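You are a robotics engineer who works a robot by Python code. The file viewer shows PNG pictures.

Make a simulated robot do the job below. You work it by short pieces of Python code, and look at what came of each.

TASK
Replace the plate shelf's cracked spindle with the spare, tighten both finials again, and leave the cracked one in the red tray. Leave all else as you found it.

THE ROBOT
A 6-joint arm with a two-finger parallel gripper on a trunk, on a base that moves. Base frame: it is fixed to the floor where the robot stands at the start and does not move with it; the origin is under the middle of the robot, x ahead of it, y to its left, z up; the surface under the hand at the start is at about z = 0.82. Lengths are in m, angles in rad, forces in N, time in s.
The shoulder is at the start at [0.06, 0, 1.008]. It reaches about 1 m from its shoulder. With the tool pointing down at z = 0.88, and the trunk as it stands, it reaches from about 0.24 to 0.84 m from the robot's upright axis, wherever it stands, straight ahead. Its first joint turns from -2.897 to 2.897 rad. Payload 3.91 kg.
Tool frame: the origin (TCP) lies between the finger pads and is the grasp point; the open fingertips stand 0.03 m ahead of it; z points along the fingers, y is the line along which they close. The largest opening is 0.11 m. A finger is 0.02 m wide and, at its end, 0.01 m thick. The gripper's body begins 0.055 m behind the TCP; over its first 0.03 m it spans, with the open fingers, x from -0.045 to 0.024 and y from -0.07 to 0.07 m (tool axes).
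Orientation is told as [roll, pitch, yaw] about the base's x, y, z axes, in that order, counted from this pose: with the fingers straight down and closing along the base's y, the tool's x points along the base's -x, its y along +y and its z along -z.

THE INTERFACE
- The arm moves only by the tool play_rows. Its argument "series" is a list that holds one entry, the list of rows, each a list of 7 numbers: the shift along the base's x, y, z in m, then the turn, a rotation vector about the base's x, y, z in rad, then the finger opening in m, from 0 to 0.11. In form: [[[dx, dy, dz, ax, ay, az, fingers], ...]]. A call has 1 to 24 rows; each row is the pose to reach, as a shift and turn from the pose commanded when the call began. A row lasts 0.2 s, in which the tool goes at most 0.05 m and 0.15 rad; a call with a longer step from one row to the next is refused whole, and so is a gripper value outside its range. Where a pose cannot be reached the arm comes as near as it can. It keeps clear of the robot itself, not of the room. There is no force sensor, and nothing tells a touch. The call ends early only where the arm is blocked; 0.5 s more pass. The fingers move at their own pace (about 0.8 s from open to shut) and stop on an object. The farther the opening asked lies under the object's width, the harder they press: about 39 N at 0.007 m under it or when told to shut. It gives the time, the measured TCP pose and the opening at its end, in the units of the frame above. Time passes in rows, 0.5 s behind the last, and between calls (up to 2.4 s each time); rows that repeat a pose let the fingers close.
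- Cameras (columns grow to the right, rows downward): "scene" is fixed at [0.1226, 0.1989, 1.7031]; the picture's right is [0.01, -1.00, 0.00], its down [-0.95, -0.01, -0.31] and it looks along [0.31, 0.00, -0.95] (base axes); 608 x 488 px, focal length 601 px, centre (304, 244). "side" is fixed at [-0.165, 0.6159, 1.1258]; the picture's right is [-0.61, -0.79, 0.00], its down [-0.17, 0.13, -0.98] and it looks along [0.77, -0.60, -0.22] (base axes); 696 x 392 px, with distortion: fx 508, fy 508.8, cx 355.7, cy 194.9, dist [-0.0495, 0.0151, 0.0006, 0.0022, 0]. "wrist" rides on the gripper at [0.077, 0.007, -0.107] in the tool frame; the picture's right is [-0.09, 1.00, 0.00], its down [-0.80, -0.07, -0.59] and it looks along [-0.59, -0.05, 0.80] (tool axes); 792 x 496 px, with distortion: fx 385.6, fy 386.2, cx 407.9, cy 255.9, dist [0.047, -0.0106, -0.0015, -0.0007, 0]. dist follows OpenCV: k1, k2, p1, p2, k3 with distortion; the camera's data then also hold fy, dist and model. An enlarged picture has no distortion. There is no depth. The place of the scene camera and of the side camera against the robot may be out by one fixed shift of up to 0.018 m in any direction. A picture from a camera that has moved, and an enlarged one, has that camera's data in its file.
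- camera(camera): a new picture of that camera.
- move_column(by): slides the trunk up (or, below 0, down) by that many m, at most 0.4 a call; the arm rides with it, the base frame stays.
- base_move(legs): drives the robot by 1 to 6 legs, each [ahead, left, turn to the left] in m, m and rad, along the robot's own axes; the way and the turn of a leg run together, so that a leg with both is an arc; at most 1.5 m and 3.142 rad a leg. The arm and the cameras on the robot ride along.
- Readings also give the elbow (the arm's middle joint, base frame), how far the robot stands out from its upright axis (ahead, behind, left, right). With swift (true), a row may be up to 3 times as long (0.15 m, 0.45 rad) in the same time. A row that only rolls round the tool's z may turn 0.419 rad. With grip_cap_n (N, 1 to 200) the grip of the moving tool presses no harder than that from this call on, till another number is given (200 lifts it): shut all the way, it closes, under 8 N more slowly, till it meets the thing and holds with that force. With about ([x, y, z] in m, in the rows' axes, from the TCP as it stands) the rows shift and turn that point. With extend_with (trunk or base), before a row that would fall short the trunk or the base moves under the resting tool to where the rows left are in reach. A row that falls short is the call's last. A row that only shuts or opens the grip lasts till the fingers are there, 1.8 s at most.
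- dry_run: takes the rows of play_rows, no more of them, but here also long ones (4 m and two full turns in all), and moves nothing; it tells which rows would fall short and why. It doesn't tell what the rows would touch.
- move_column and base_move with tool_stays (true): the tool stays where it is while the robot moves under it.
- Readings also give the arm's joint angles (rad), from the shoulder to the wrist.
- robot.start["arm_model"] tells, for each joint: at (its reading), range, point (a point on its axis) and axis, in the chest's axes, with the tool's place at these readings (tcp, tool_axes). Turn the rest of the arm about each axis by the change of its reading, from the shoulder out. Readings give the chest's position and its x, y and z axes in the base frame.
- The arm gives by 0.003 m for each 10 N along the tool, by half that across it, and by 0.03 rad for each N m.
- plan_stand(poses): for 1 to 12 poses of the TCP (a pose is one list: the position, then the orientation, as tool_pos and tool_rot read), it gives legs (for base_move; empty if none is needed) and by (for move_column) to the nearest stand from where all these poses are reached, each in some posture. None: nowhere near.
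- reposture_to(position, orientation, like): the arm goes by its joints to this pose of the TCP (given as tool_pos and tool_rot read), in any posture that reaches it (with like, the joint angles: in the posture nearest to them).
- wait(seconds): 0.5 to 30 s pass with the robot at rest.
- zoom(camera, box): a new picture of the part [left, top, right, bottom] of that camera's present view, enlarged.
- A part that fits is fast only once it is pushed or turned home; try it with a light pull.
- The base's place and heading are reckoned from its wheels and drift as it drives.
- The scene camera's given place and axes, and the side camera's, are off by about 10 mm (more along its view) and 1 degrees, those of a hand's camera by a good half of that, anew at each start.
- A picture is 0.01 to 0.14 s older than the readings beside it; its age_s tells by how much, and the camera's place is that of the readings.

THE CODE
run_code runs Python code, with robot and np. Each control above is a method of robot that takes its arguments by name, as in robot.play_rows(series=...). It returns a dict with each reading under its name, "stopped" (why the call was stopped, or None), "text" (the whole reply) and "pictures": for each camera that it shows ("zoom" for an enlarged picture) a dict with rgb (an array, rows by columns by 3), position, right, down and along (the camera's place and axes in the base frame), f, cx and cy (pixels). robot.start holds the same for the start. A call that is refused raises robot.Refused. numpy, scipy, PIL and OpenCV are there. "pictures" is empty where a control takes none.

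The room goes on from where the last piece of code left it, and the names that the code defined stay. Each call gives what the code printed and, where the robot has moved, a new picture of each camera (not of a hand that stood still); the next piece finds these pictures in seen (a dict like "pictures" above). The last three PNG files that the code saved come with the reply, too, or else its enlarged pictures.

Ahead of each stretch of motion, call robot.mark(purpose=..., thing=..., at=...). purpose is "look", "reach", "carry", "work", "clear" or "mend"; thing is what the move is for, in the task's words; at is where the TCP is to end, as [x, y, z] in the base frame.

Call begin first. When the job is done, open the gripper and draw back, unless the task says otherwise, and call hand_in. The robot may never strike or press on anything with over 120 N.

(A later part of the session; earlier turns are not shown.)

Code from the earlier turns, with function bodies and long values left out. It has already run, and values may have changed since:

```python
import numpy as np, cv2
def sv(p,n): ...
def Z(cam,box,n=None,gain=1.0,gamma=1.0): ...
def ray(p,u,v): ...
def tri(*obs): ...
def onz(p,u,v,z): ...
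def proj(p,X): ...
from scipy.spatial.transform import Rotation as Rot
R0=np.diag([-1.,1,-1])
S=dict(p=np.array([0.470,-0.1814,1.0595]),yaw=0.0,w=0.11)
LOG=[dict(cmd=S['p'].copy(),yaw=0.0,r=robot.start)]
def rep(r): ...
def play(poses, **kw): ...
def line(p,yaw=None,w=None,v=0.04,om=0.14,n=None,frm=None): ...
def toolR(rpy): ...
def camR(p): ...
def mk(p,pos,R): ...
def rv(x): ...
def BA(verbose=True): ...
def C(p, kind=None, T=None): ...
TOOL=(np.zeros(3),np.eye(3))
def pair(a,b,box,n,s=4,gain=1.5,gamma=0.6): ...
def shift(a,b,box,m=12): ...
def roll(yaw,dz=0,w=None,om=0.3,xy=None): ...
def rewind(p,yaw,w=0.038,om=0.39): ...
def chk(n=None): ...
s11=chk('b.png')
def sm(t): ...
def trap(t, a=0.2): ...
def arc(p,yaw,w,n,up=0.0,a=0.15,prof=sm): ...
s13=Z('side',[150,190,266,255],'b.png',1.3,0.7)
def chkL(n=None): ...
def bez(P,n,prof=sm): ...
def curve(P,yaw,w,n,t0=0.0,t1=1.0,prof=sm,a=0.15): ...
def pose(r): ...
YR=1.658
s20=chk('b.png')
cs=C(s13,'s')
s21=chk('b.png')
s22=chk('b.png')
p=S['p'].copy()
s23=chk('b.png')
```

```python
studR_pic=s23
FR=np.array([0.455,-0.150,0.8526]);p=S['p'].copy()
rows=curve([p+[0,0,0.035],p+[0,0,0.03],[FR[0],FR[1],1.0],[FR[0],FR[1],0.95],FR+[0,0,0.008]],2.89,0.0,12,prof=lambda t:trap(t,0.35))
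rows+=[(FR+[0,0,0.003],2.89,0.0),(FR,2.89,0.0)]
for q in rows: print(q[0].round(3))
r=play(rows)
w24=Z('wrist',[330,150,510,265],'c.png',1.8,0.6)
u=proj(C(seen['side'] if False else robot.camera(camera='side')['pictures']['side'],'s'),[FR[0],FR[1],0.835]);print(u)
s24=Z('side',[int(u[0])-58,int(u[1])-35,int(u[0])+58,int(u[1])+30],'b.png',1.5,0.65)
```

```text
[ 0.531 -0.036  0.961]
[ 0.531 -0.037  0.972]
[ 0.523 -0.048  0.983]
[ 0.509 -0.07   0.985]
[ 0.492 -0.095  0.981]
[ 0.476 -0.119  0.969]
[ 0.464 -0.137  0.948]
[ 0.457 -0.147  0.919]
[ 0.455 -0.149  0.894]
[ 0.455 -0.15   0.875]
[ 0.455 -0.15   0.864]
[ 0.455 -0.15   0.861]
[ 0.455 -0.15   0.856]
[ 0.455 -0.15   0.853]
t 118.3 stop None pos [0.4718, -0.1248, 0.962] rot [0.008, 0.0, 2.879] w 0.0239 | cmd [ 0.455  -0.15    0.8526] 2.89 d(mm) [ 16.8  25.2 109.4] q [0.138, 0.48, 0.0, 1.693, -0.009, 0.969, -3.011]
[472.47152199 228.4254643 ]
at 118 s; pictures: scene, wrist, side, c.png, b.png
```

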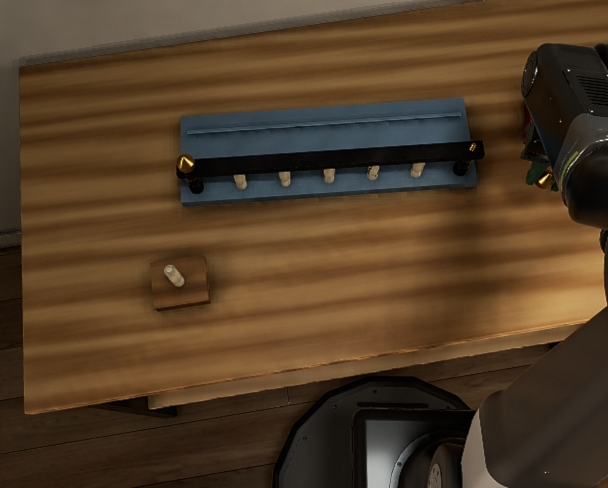

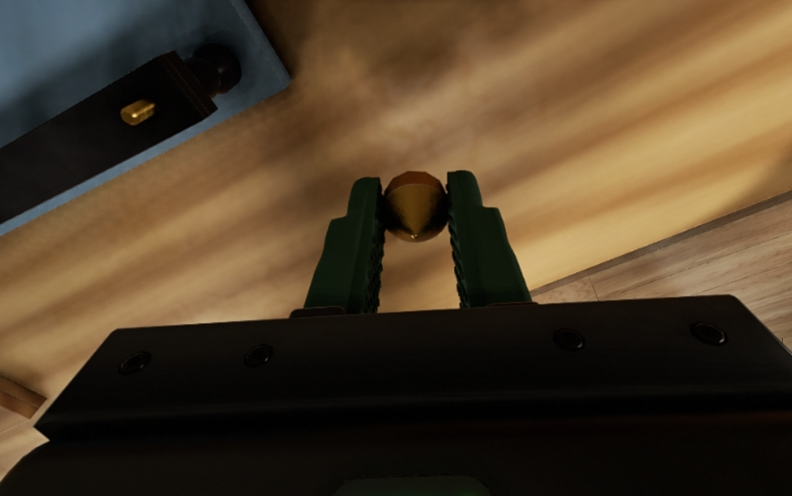

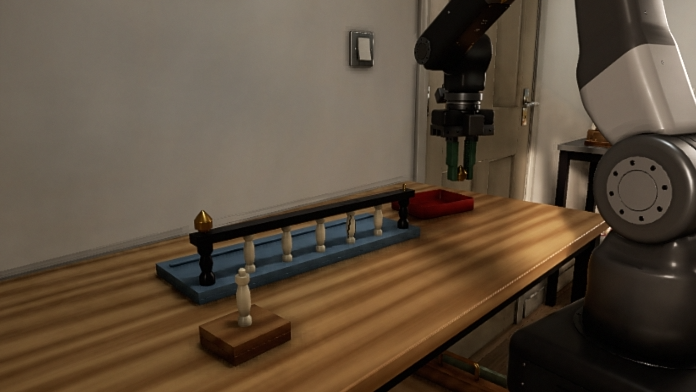

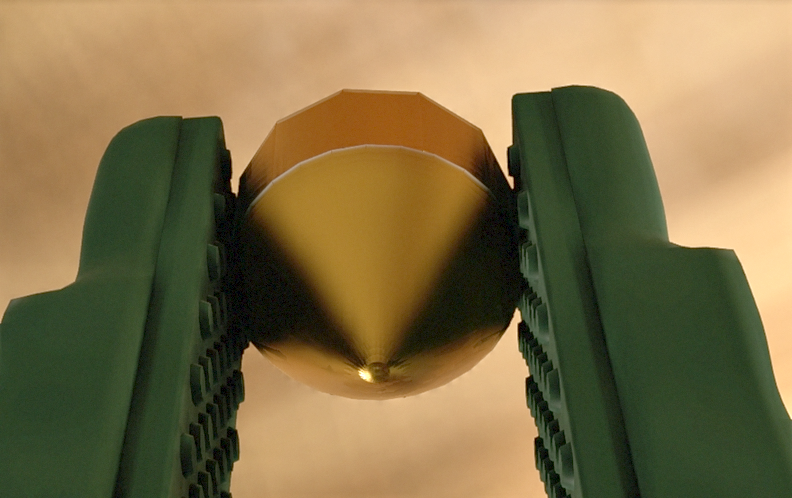

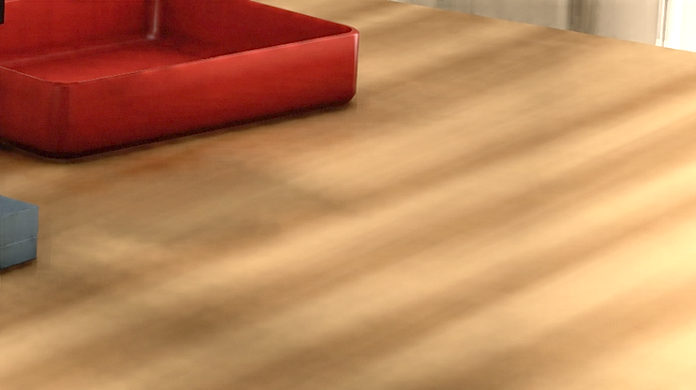

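```python
print(r['text'])
print({k:v for k,v in r.items() if k not in('text','pictures')})
print(w24['position'])
```

```text
time_s: 118.3
tool_pos: [0.4718, -0.1248, 0.962]
tool_rot: [0.008, 0.0, 2.879]
width: 0.0239
joint angles: [0.138, 0.48, 0.0, 1.693, -0.009, 0.969, -3.011]
elbow: [0.2136, -0.0183, 1.4151]
out of reach, approached as far as the arm can: row 7 (row 7: joint 6 at its end (1 is at the shoulder); short by 0.021 m and 0.017 rad)
joints allow a turn about the tool's z of: [5.934, 0.0]
trunk travel left (down, up): [-0.423, 0.117]
robot x, y, heading: [0.0014, 0.0007, -0.001]
stands out: [0.571, 0.28, 0.28, 0.28]
chest position: [0.001, 0.0004, 1.0073]
chest axes: [[1.0, 0.0001, -0.001], [-0.0001, 1.0, 0.0003], [0.001, -0.0003, 1.0]]
{'stopped': None, 'time_s': 118.3, 'tool_pos': [0.4718, -0.1248, 0.962], 'tool_rot': [0.008, 0.0, 2.879], 'width': 0.0239, 'joint angles': [0.138, 0.48, 0.0, 1.693, -0.009, 0.969, -3.011], 'elbow': [0.2136, -0.0183, 1.4151], 'out of reach, approached as far as the arm can': 'row 7 (row 7: joint 6 at its end (1 is at the shoulder); short by 0.021 m and 0.017 rad)', "joints allow a turn about the tool's z of": [5.934, 0.0], 'trunk travel left (down, up)': [-0.423, 0.117], 'robot x, y, heading': [0.0014, 0.0007, -0.001], 'stands out': [0.571, 0.28, 0.28, 0.28], 'chest position': [0.001, 0.0004, 1.0073], 'chest axes': [[1.0, 0.0001, -0.001], [-0.0001, 1.0, 0.0003], [0.001, -0.0003, 1.0]]}
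[ 0.5455 -0.1505  1.0698]
at 118 s; pictures: none, as the robot has not moved
```

```python
print(robot.dry_run(series=[[[0,0,0,0,0,0,0.0]]])['text'])
print(robot.dry_run(series=[[[0,0,0,0,0,-0.002,0.0],[0,0,0,0,0,0.003,0.0],[0,0,0,0,0,0.008,0.0],[0,0,0,0,0,0.02,0.0],[0,0,0,0,0,0.05,0.0]]])['text'])
print(robot.dry_run(series=[[[-0.005,-0.008,-0.01,0,0,-0.1,0.0],[-0.017,-0.025,-0.11,0,0,-0.25,0.0]]])['text'])
# averaged differences between readings and commands so far
D=np.array([np.r_[np.array(l['r']['tool_pos'])-l['cmd'],l['r']['tool_rot'][:2]] for l in LOG[:-1]])
print((D.mean(0)*1000).round(2),(D.std(0)*1000).round(2))
```

```text
every row is in reach
every row is in reach
every row is in reach
[-0.69 -0.42 -0.13 -0.69 -1.31] [0.71 0.8  0.96 2.76 3.35]
at 118 s; pictures: scene, wrist, side
```

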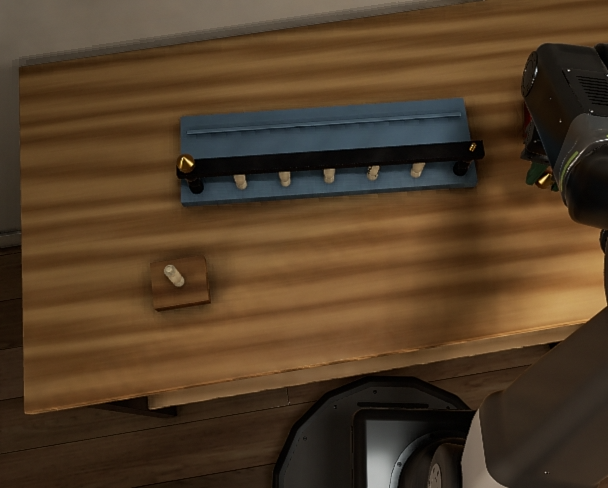

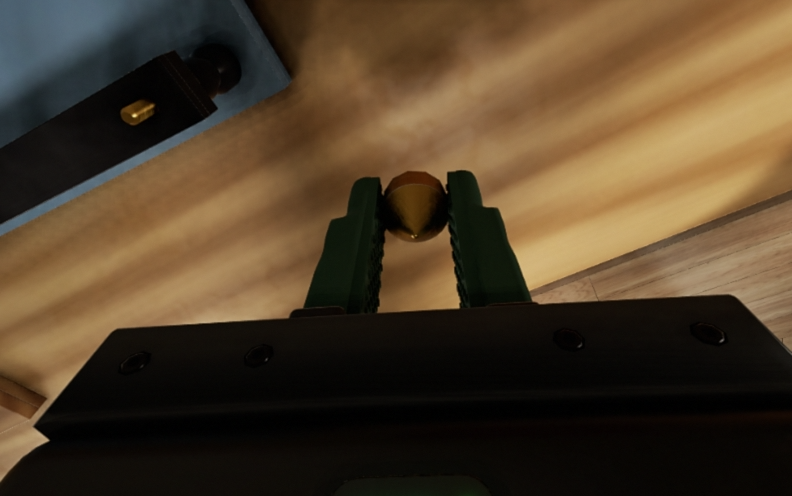

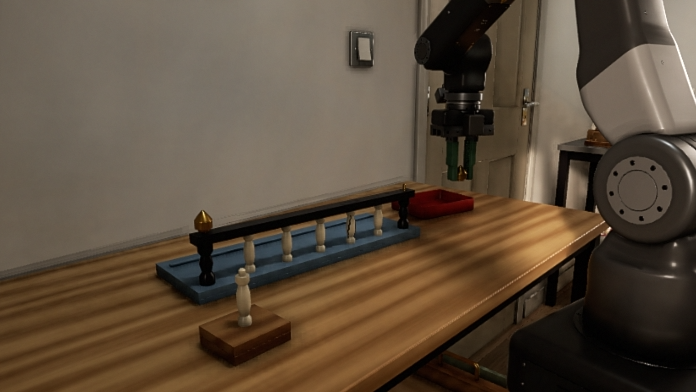

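```python
LOG.pop()
S['p']=np.array(r['tool_pos'])+[0.0005,0.0003,0.0];S['yaw']=2.879
S['tilt']=(toolR(r['tool_rot'])@(Rot.from_euler('z',2.879).as_matrix()@R0).T)  # base-frame tilt now in the command
def play(poses,check=True,**kw):
    rows=[]
    for p,y,w in poses:
        v=np.array([0,0,y-S['yaw']])
        if S.get('tilt') is not None:
            assert abs(v[2])<3
            v=Rot.from_matrix(rv(v)@S['tilt'].T).as_rotvec()
        rows.append([float(x) for x in [*(np.array(p)-S['p']),*v,w]])
    if check:
        t=robot.dry_run(series=[rows])['text']
        if 'every row is in reach' not in t: raise RuntimeError(t)
    r=robot.play_rows(series=[rows],**kw)
    S['tilt']=None
    S['p']=np.array(poses[-1][0],float);S['yaw']=poses[-1][1];S['w']=poses[-1][2]
    LOG.append(dict(cmd=S['p'].copy(),yaw=S['yaw'],r=r));rep(r)
    if r['stopped'] or 'out of reach' in r['text']:
        print(r['text']);raise RuntimeError('short')
    return r
N0=len(LOG)
YFR=2.6
rows=curve([[0.458,-0.146,0.945],[FR[0],FR[1],0.92],FR+[0,0,0.009]],YFR,0.0,6,t1=0.7,a=0.01,prof=lambda t:trap(t,0.3))
r=play(rows)
s24=Z('side',[414,183,530,248],'b.png',1.5,0.65)
print(robot.camera(camera='wrist')['pictures']['wrist']['position'])
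```

```text
t 119.9 stop None pos [0.4535, -0.15, 0.8607] rot [0.001, 0.001, 2.605] w 0.0239 | cmd [ 0.455  -0.15    0.8616] 2.6 d(mm) [-1.5  0.  -0.9] q [0.209, 0.663, 0.0, 1.794, 0.0, 0.682, -2.813]
[ 0.5163 -0.1967  0.9695]
at 120 s; pictures: scene, wrist, side, b.png
```

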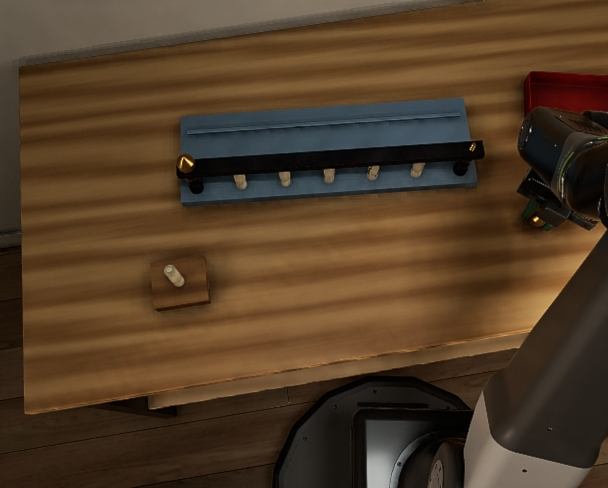

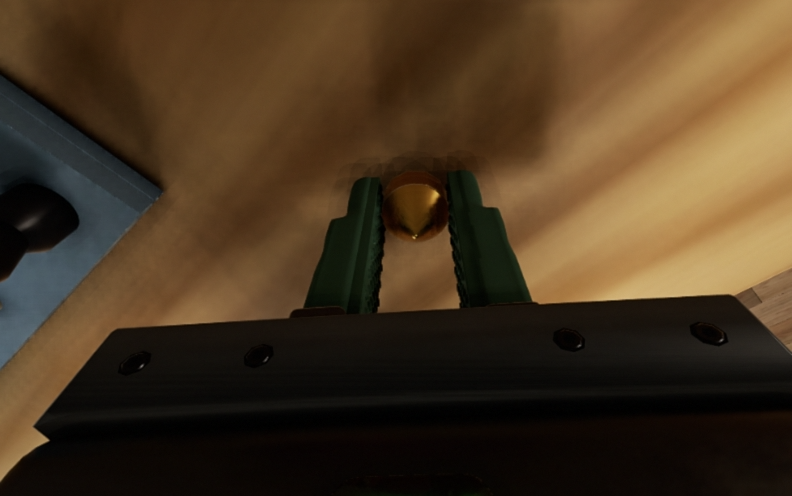

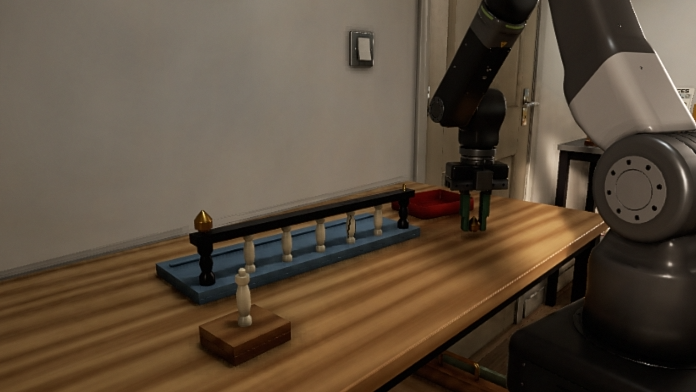

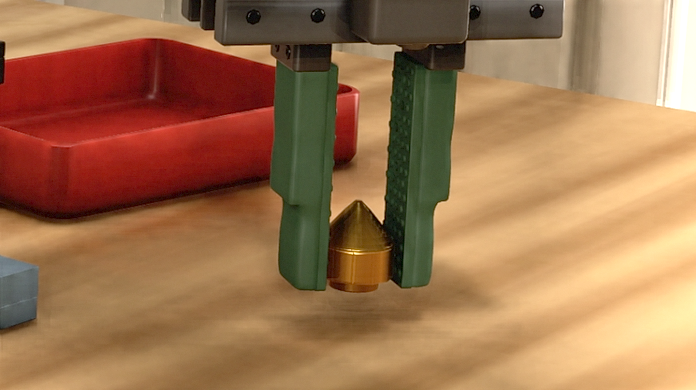

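```python
FR=np.array([0.455,-0.150,0.8515])
r=play([(FR+[0,0,d],YFR,0.0) for d in (0.0055,0.002,0.0)])
s25=Z('side',[414,183,530,248],'b.png',1.5,0.65)
cs=C(s25,'s');k=(proj(cs,[*FR[:2],0.835])-proj(cs,[*FR[:2],0.836]))[1]
sh=shift(s24,s25,(335,195,385,285),45);print(sh,'fell mm',sh[1]/k, 'fingers',shift(s24,s25,(260,60,330,280),45)[1]/k)
w25=Z('wrist',[330,150,510,265],'c.png',1.8,0.6)
```

```text
t 120.7 stop None pos [0.4522, -0.149, 0.8515] rot [0.0, 0.001, 2.605] w 0.0239 | cmd [ 0.455  -0.15    0.8515] 2.6 d(mm) [-2.8  1.   0. ] q [0.206, 0.686, 0.0, 1.799, -0.002, 0.654, -2.81]
(-2.56, 30.79, 0.931) fell mm 10.491926756430592 fingers 10.348808560987239
at 121 s; pictures: scene, wrist, side, b.png, c.png
```

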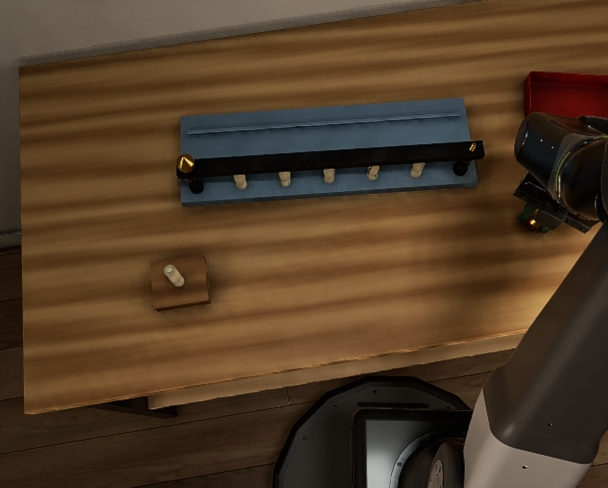

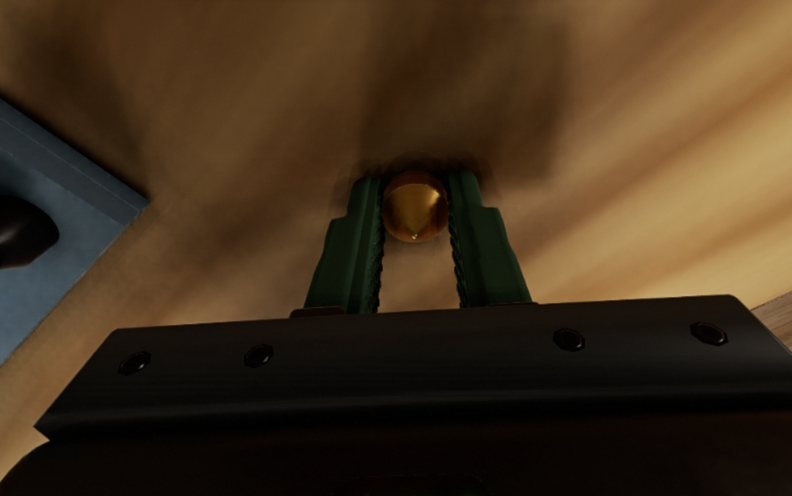

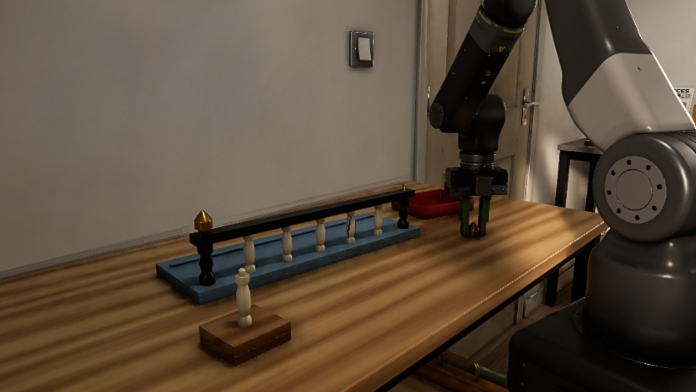

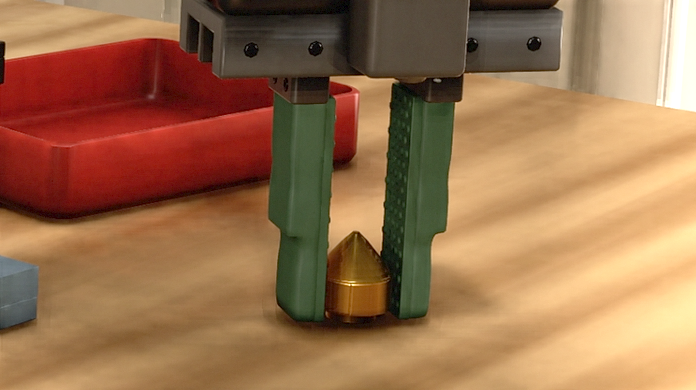

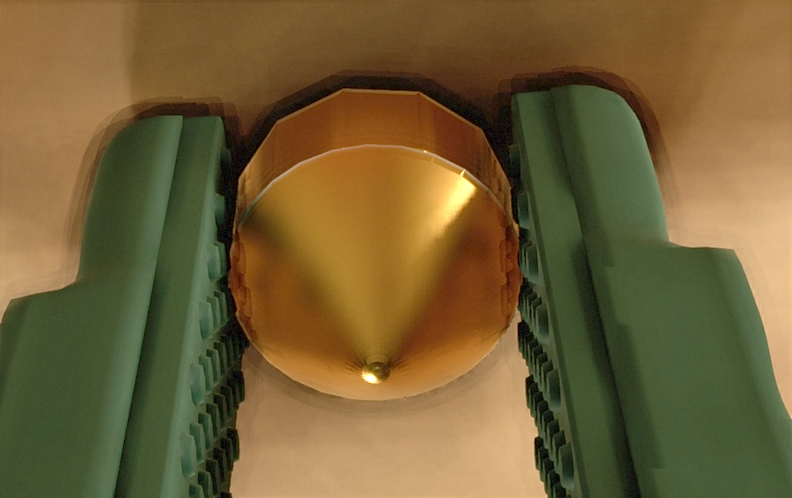

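```python
FR=np.array([0.455,-0.150,0.8503])
r=play([(FR,YFR,0.0),(FR,YFR,0.042)])
s26=Z('side',[414,183,530,248],'b.png',1.5,0.65)
print(shift(s25,s26,(338,225,380,315),20)[1]/k,'fingers',shift(s25,s26,(230,20,340,70),20)[1]/k)
w26=Z('wrist',[330,150,510,265],'c.png',1.8,0.6)
```

```text
t 121.6 stop None pos [0.4527, -0.1502, 0.8493] rot [0.0, 0.002, 2.604] w 0.0418 | cmd [ 0.455  -0.15    0.8503] 2.6 d(mm) [-2.3 -0.2 -1. ] q [0.208, 0.688, 0.0, 1.799, 0.0, 0.653, -2.812]
0.2249000214109838 fingers 1.570892573794902
at 122 s; pictures: scene, wrist, side, b.png, c.png
```

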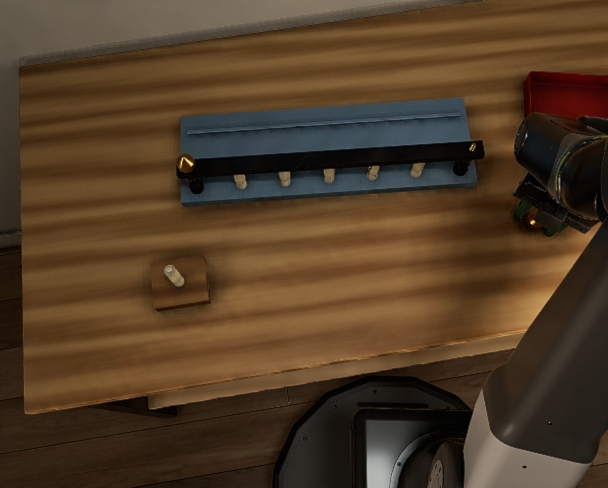

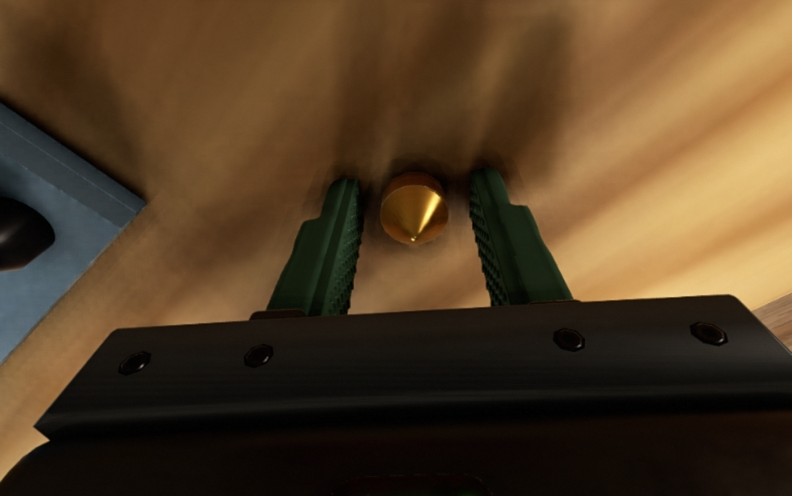

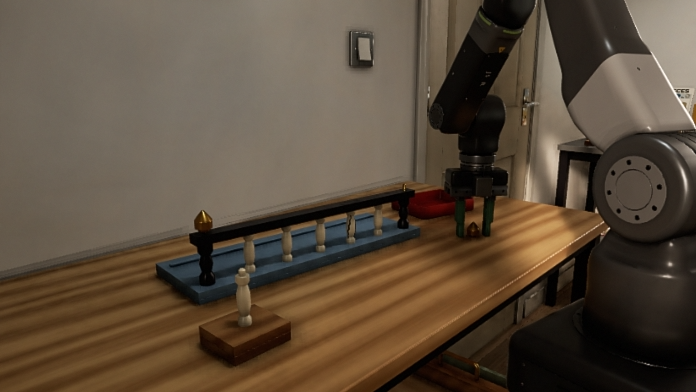

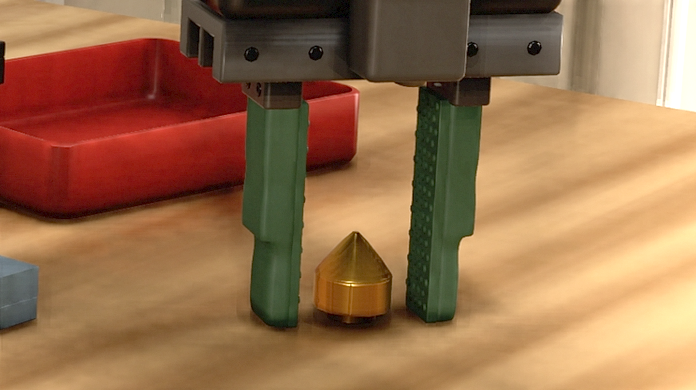

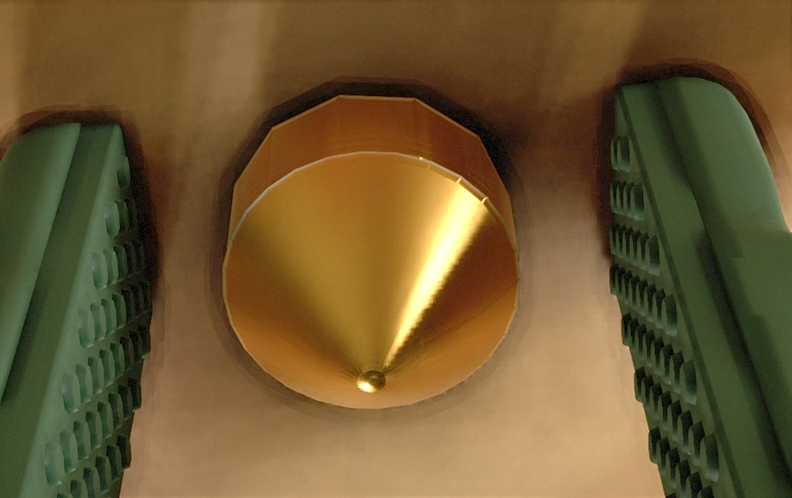

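```python
robot.mark(purpose='reach',thing='left finial',at=[0.4944,0.3724,0.946])
p=S['p'].copy();T=np.array([0.4955,0.3722,0.9455])
rows=curve([p+[0,0,0.16],p+[0,0,0.2],[0.47,0.1,1.02],[T[0],T[1],1.04],[T[0],T[1],1.04],[T[0],T[1],0.975]],3.1,0.042,21,prof=lambda t:trap(t,0.25))
for q in rows: print(q[0].round(3),end=' ')
r=play(rows)
w27=Z('wrist',[330,110,510,225],'a.png',1.8,0.6)
print(proj(C(w27,'w',TOOL),[0,0,0.975-0.9447]))
```

```text
[ 0.455 -0.15   0.854] [ 0.455 -0.15   0.867] [ 0.455 -0.15   0.887] [ 0.455 -0.148  0.915] [ 0.456 -0.14   0.951] [ 0.457 -0.115  0.985] [ 0.46  -0.077  1.005] [ 0.463 -0.036  1.016] [0.466 0.006 1.022] [0.469 0.048 1.026] [0.472 0.091 1.029] [0.476 0.133 1.03 ] [0.479 0.176 1.031] [0.482 0.218 1.031] [0.486 0.261 1.03 ] [0.489 0.303 1.027] [0.493 0.339 1.022] [0.495 0.364 1.01 ] [0.495 0.372 0.991] [0.495 0.372 0.979] [0.496 0.372 0.975] t 126.9 stop None pos [0.4928, 0.3744, 0.9749] rot [0.004, 0.001, 3.102] w 0.0418 | cmd [0.4955 0.3722 0.975 ] 3.1 d(mm) [-2.7  2.2 -0.1] q [-0.827, 0.735, 0.0, 1.215, -0.002, 1.194, -2.274]
[374.64002322 375.44695046]
at 127 s; pictures: scene, wrist, side, a.png
```

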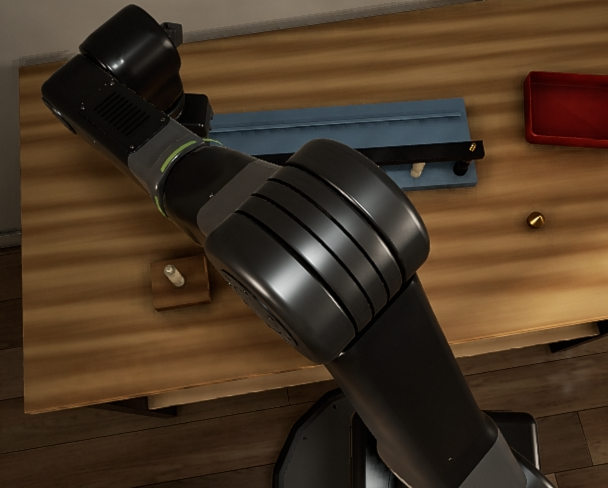

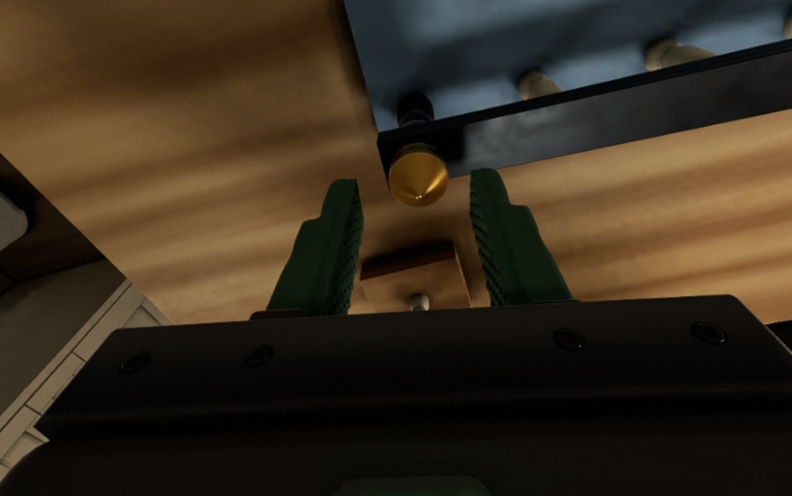

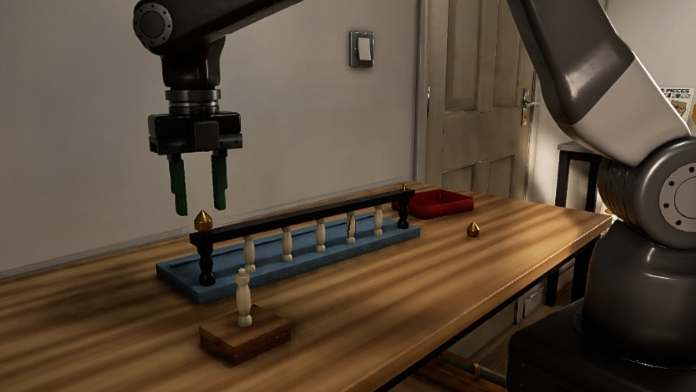

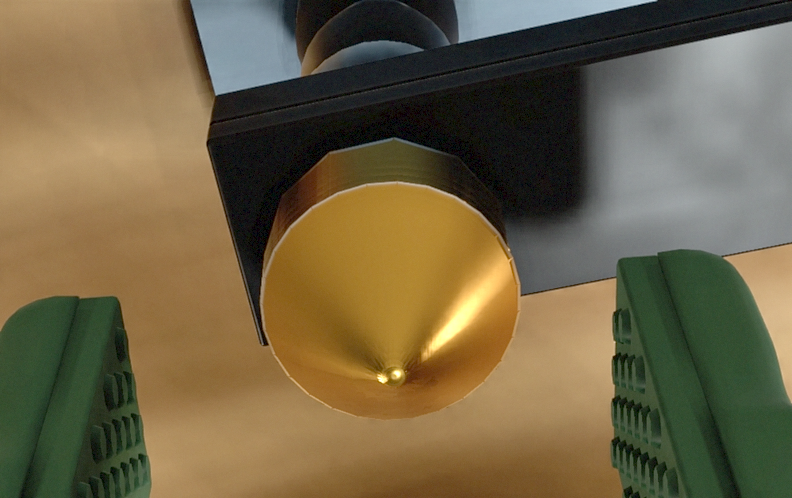

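```python
def off(pic,u,v,dz):
    X=onz(C(pic,'w',TOOL),u,v,dz);R=Rot.from_euler('z',S['yaw']).as_matrix()@R0
    return (R@X).round(4)
print(off(w27,395,376,0.975-0.9447))
T=np.array([0.4958,0.3707,0.948])
r=play([(T+[0,0,d],3.1,0.038) for d in (0.016,0.005,0.0)]+[(T,3.1,0.0)])
w28=Z('wrist',[330,150,510,265],'a.png',1.8,0.6)
robot.mark(purpose='carry',thing='left finial',at=[0.47,0.49,0.851])
r=play([(T+[0,0,d],3.1,0.0) for d in (0.001,0.002,0.0035,0.005,0.0065)])
s29=chkL('b.png')
w29=Z('wrist',[330,150,510,265],'c.png',1.8,0.6)
```

```text
[-0.0003 -0.0018 -0.0303]
t 128.6 stop None pos [0.4933, 0.3718, 0.9486] rot [-0.002, -0.003, 3.101] w 0.0239 | cmd [0.4958 0.3707 0.948 ] 3.1 d(mm) [-2.5  1.1  0.6] q [-0.822, 0.764, 0.0, 1.244, 0.005, 1.133, -2.281]
t 129.9 stop None pos [0.4933, 0.3716, 0.9538] rot [0.0, 0.001, 3.104] w 0.0239 | cmd [0.4958 0.3707 0.9545] 3.1 d(mm) [-2.5  0.9 -0.7] q [-0.822, 0.756, 0.0, 1.243, -0.002, 1.141, -2.279]
post (-0.06, -0.79, 0.997) spindle (0.09, -0.87, 0.998)
at 130 s; pictures: scene, wrist, side, a.png, b.png, c.png
```

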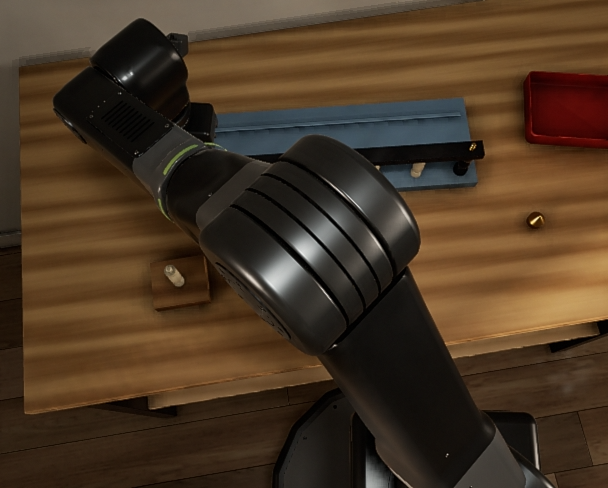

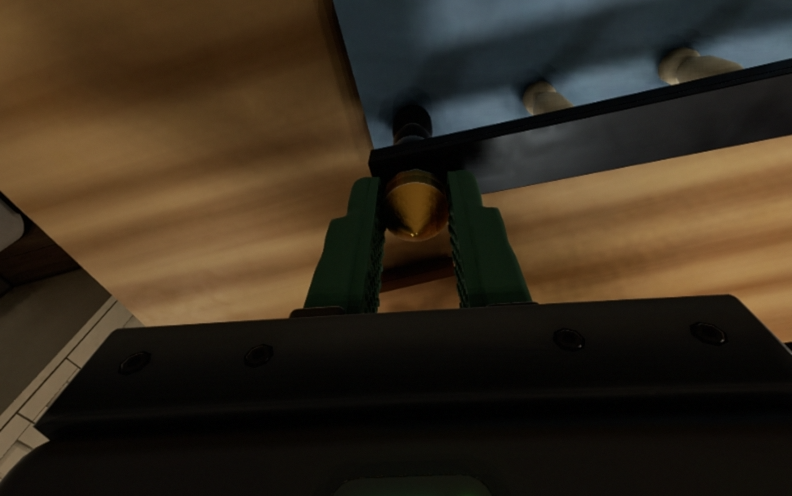

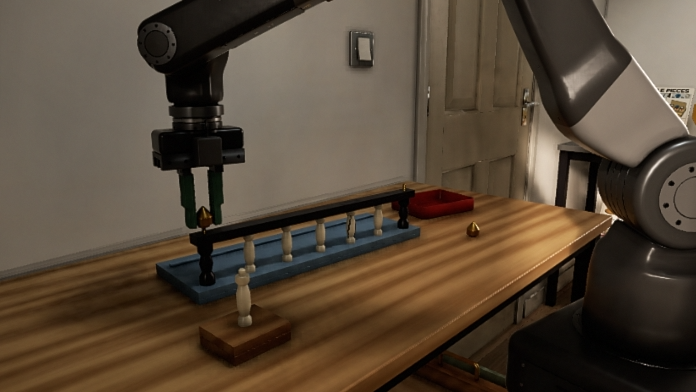

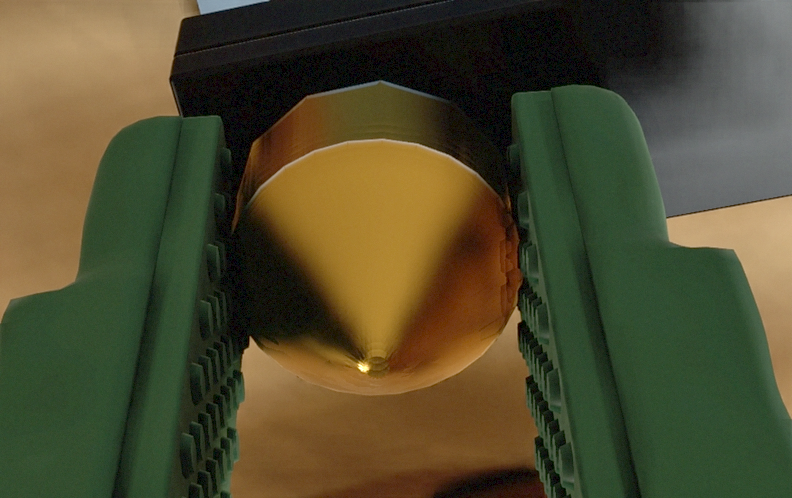

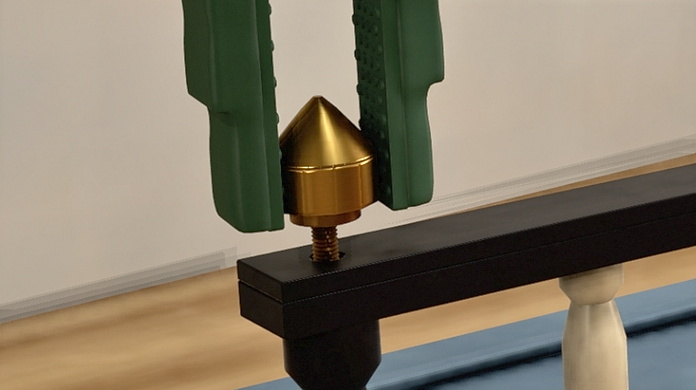

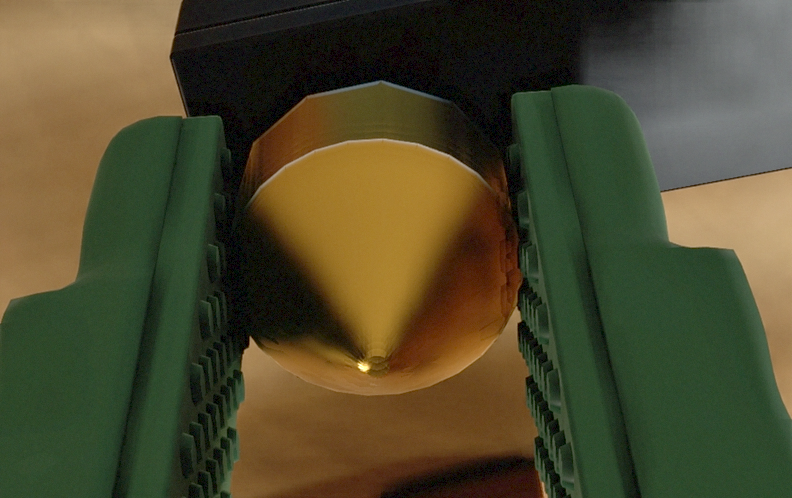

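```python
studL_pic=s29
FL=np.array([0.475,0.495,0.8511]);p=S['p'].copy();YFL=3.3
rows=[(p+[0,0,d],3.1,0.0) for d in (0.002,0.005)]
S_p=S['p'].copy();S['p']=rows[-1][0]
rows+=curve([p+[0,0,0.04],p+[0,0,0.035],[FL[0],FL[1],1.0],[FL[0],FL[1],0.95],FL+[0,0,0.008]],YFL,0.0,11,t0=0.15,t1=0.8,prof=lambda t:trap(t,0.35))
S['p']=S_p
rows+=[(FL+[0,0,0.003],YFL,0.0),(FL,YFL,0.0)]
for q in rows: print(q[0].round(3),end=' ')
r=play(rows)
u=proj(C(robot.camera(camera='side')['pictures']['side'],'s'),[FL[0],FL[1],0.835]);print(u)
BOXL=[int(u[0])-58,int(u[1])-35,int(u[0])+58,int(u[1])+30]
s30=Z('side',BOXL,'b.png',1.5,0.65)
w30=Z('wrist',[330,150,510,265],'c.png',1.8,0.6)
```

```text
[0.496 0.371 0.956] [0.496 0.371 0.959] [0.496 0.371 0.964] [0.495 0.373 0.976] [0.493 0.39  0.986] [0.488 0.42  0.985] [0.482 0.45  0.976] [0.478 0.475 0.956] [0.476 0.49  0.927] [0.475 0.494 0.897] [0.475 0.495 0.876] [0.475 0.495 0.863] [0.475 0.495 0.859] [0.475 0.495 0.854] [0.475 0.495 0.851] t 133.0 stop None pos [0.4742, 0.4963, 0.8508] rot [0.001, 0.003, -2.981] w 0.0239 | cmd [0.475  0.495  0.8511] 3.3 d(mm) [-0.8  1.3 -0.3] q [-0.979, 1.037, 0.0, 1.019, -0.003, 1.082, -2.321]
[118.60550131 314.9352288 ]
at 133 s; pictures: scene, wrist, side, b.png, c.png
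```

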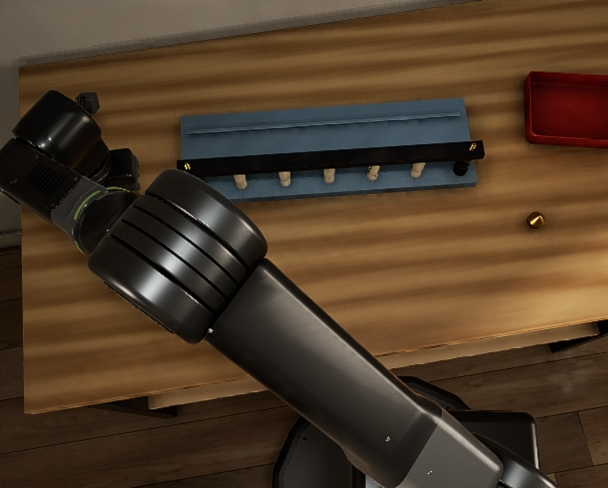

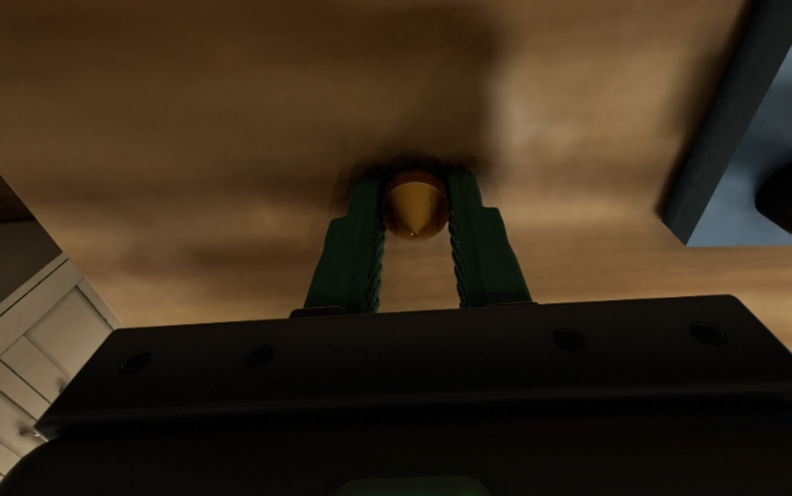

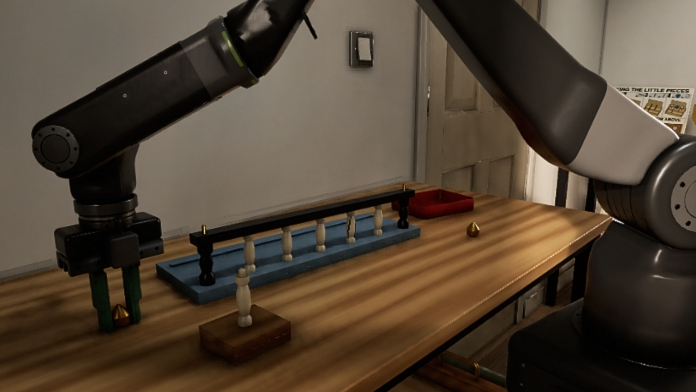

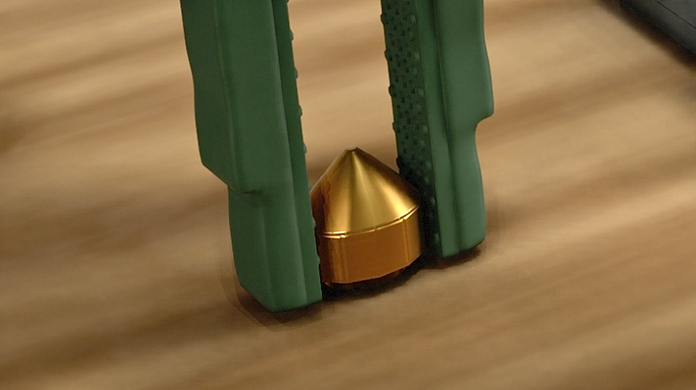

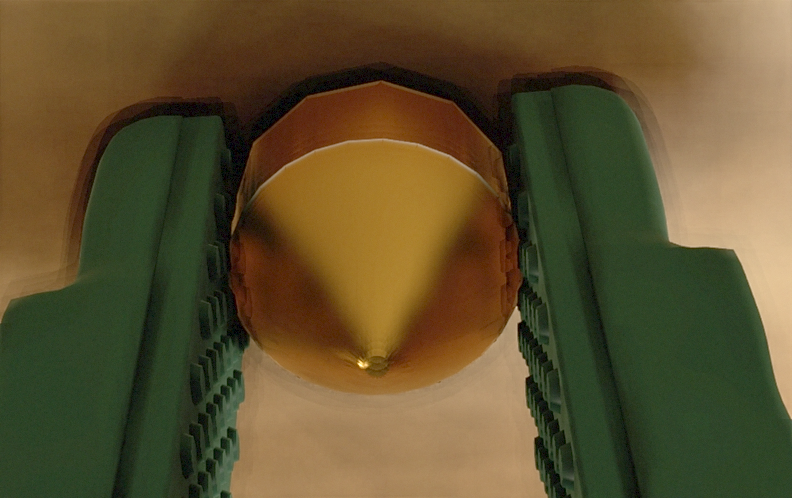

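```python
DS=np.array([-0.002,0.0009,-0.0003]);S['p']=S['p']+DS;FR=FR+DS;FL=FL+DS;N0=len(LOG)
robot.mark(purpose='clear',thing='left finial',at=[float(FL[0]),float(FL[1]),0.9])
p=S['p'].copy()
r=play([(p,YFL,0.042)])
w31=Z('wrist',[330,150,510,265],'c.png',1.8,0.6)
robot.mark(purpose='reach',thing='rail',at=[0.5124,0.168,0.9305])
PG=np.array([0.5124,0.168,0.9305])
rows=curve([p+[0,0,0.15],p+[0,0,0.19],[0.49,0.33,1.0],[PG[0],PG[1],1.02],[PG[0],PG[1],1.02],[PG[0],PG[1],0.96]],YR,0.042,17,t0=0.17,t1=0.97,prof=lambda t:trap(t,0.25))
for q in rows: print(q[0].round(3),end=' ')
r=play(rows)
w32=Z('wrist',[280,0,560,310],'a.png',1.8,0.6)
```

```text
t 133.8 stop None pos [0.4723, 0.4965, 0.8505] rot [0.001, 0.003, -2.981] w 0.0416 | cmd [0.473  0.4959 0.8508] 3.3 d(mm) [-0.7  0.6 -0.3] q [-0.979, 1.037, 0.0, 1.021, -0.003, 1.08, -2.321]
[0.473 0.496 0.855] [0.473 0.496 0.868] [0.473 0.496 0.891] [0.473 0.494 0.921] [0.474 0.485 0.957] [0.477 0.462 0.987] [0.481 0.428 1.002] [0.485 0.391 1.009] [0.489 0.354 1.012] [0.494 0.317 1.014] [0.498 0.28  1.013] [0.503 0.242 1.012] [0.507 0.206 1.008] [0.511 0.177 0.997] [0.512 0.169 0.978] [0.512 0.168 0.964] [0.512 0.168 0.96 ] t 137.5 stop None pos [0.5124, 0.1687, 0.9595] rot [0.005, 0.001, 1.658] w 0.0416 | cmd [0.5124 0.168  0.96  ] 1.658 d(mm) [ 0.   0.7 -0.5] q [-0.49, 0.585, 0.0, 1.529, 0.002, 1.031, -1.169]
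at 138 s; pictures: scene, wrist, side, c.png, a.png
```

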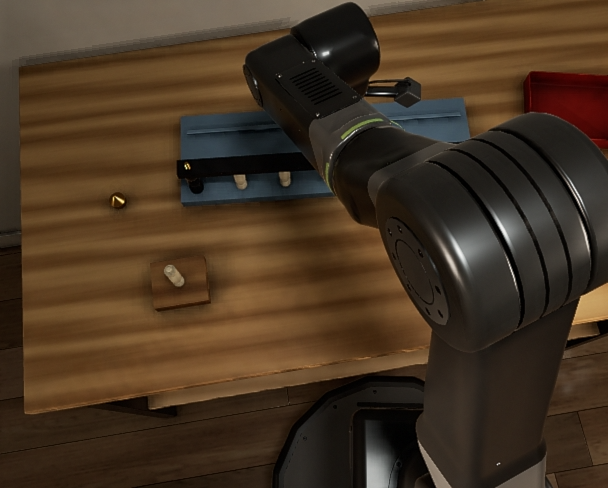

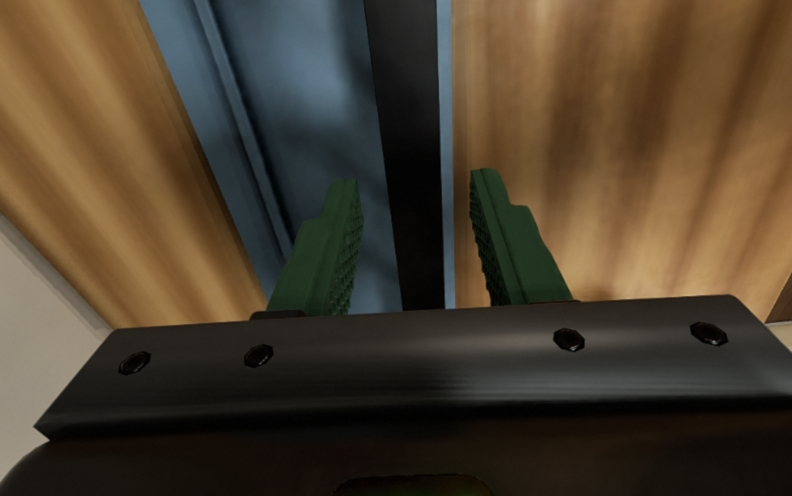

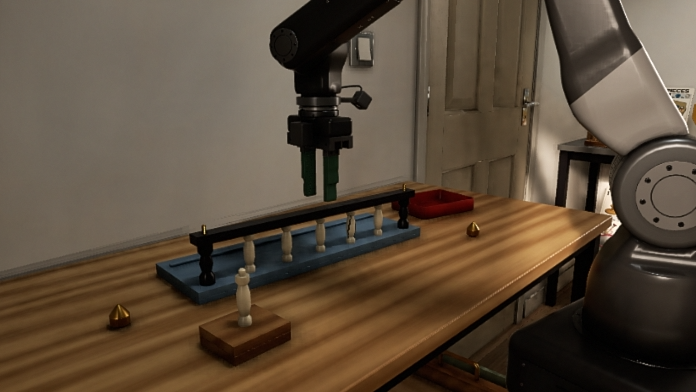

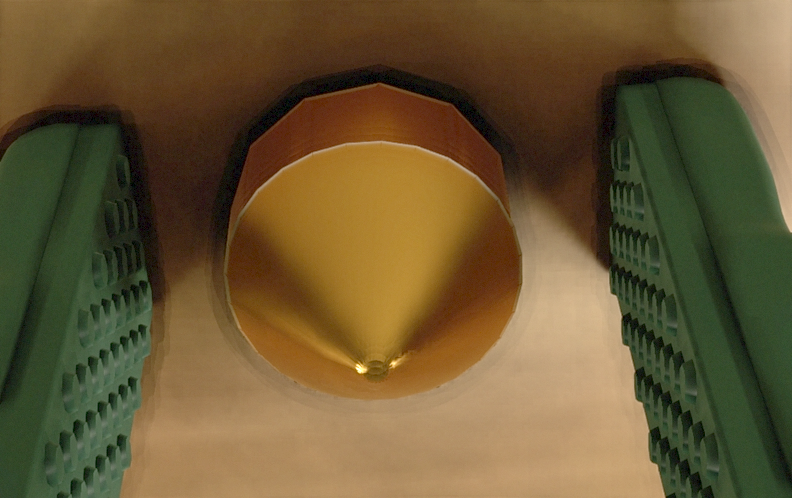

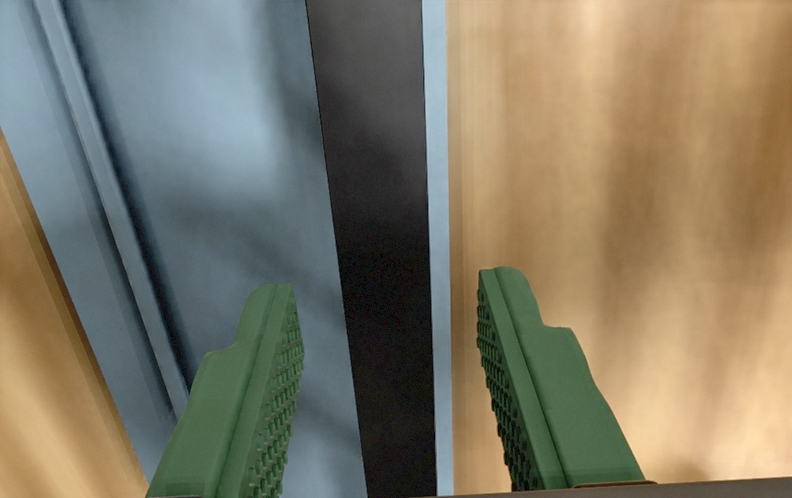

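```python
BL=[160,190,276,255];BR=[330,160,446,225];BM=[255,190,371,255]
REF2=dict(L=Z('side',BL),R=Z('side',BR),M=Z('side',BM),cL=Z('scene',[160,130,261,211]),sR=Z('side',[330,170,446,235]),sL=Z('side',[160,205,276,270]))
PG=np.array([0.5127,0.168,0.9303])
r=play([(PG+[0,0,d],YR,0.038) for d in (0.018,0.006,0)]+[(PG,YR,0.0)])
wG=Z('wrist',[280,0,560,310]);REF2['Lg']=Z('side',BL);REF2['Rg']=Z('side',BR);REF2['Mg']=Z('side',BM);REF2['cLg']=Z('scene',[160,130,261,211]);rG=r
robot.mark(purpose='carry',thing='rail',at=[0.41,0.11,0.8505])
r=play([(PG+[0,0,d],YR,0.0) for d in (0.002,0.005,0.009,0.013)])
a=Z('side',BL,'a.png',1.4,0.65);b=Z('side',BR,'b.png',1.4,0.65);c=Z('side',[150,160,440,330],'c.png',1.4,0.65)
UP1=dict(L=a,R=b)
```

```text
t 139.2 stop None pos [0.5129, 0.1687, 0.9321] rot [0.007, 0.002, 1.661] w 0.0239 | cmd [0.5127 0.168  0.9303] 1.658 d(mm) [0.2 0.7 1.8] q [-0.489, 0.632, 0.0, 1.552, 0.002, 0.963, -1.171]
t 140.5 stop None pos [0.5135, 0.168, 0.9432] rot [0.007, 0.0, 1.659] w 0.0239 | cmd [0.5127 0.168  0.9433] 1.658 d(mm) [ 0.8  0.  -0.1] q [-0.487, 0.611, 0.0, 1.541, 0.003, 0.995, -1.173]
at 140 s; pictures: scene, wrist, side, a.png, b.png, c.png
```

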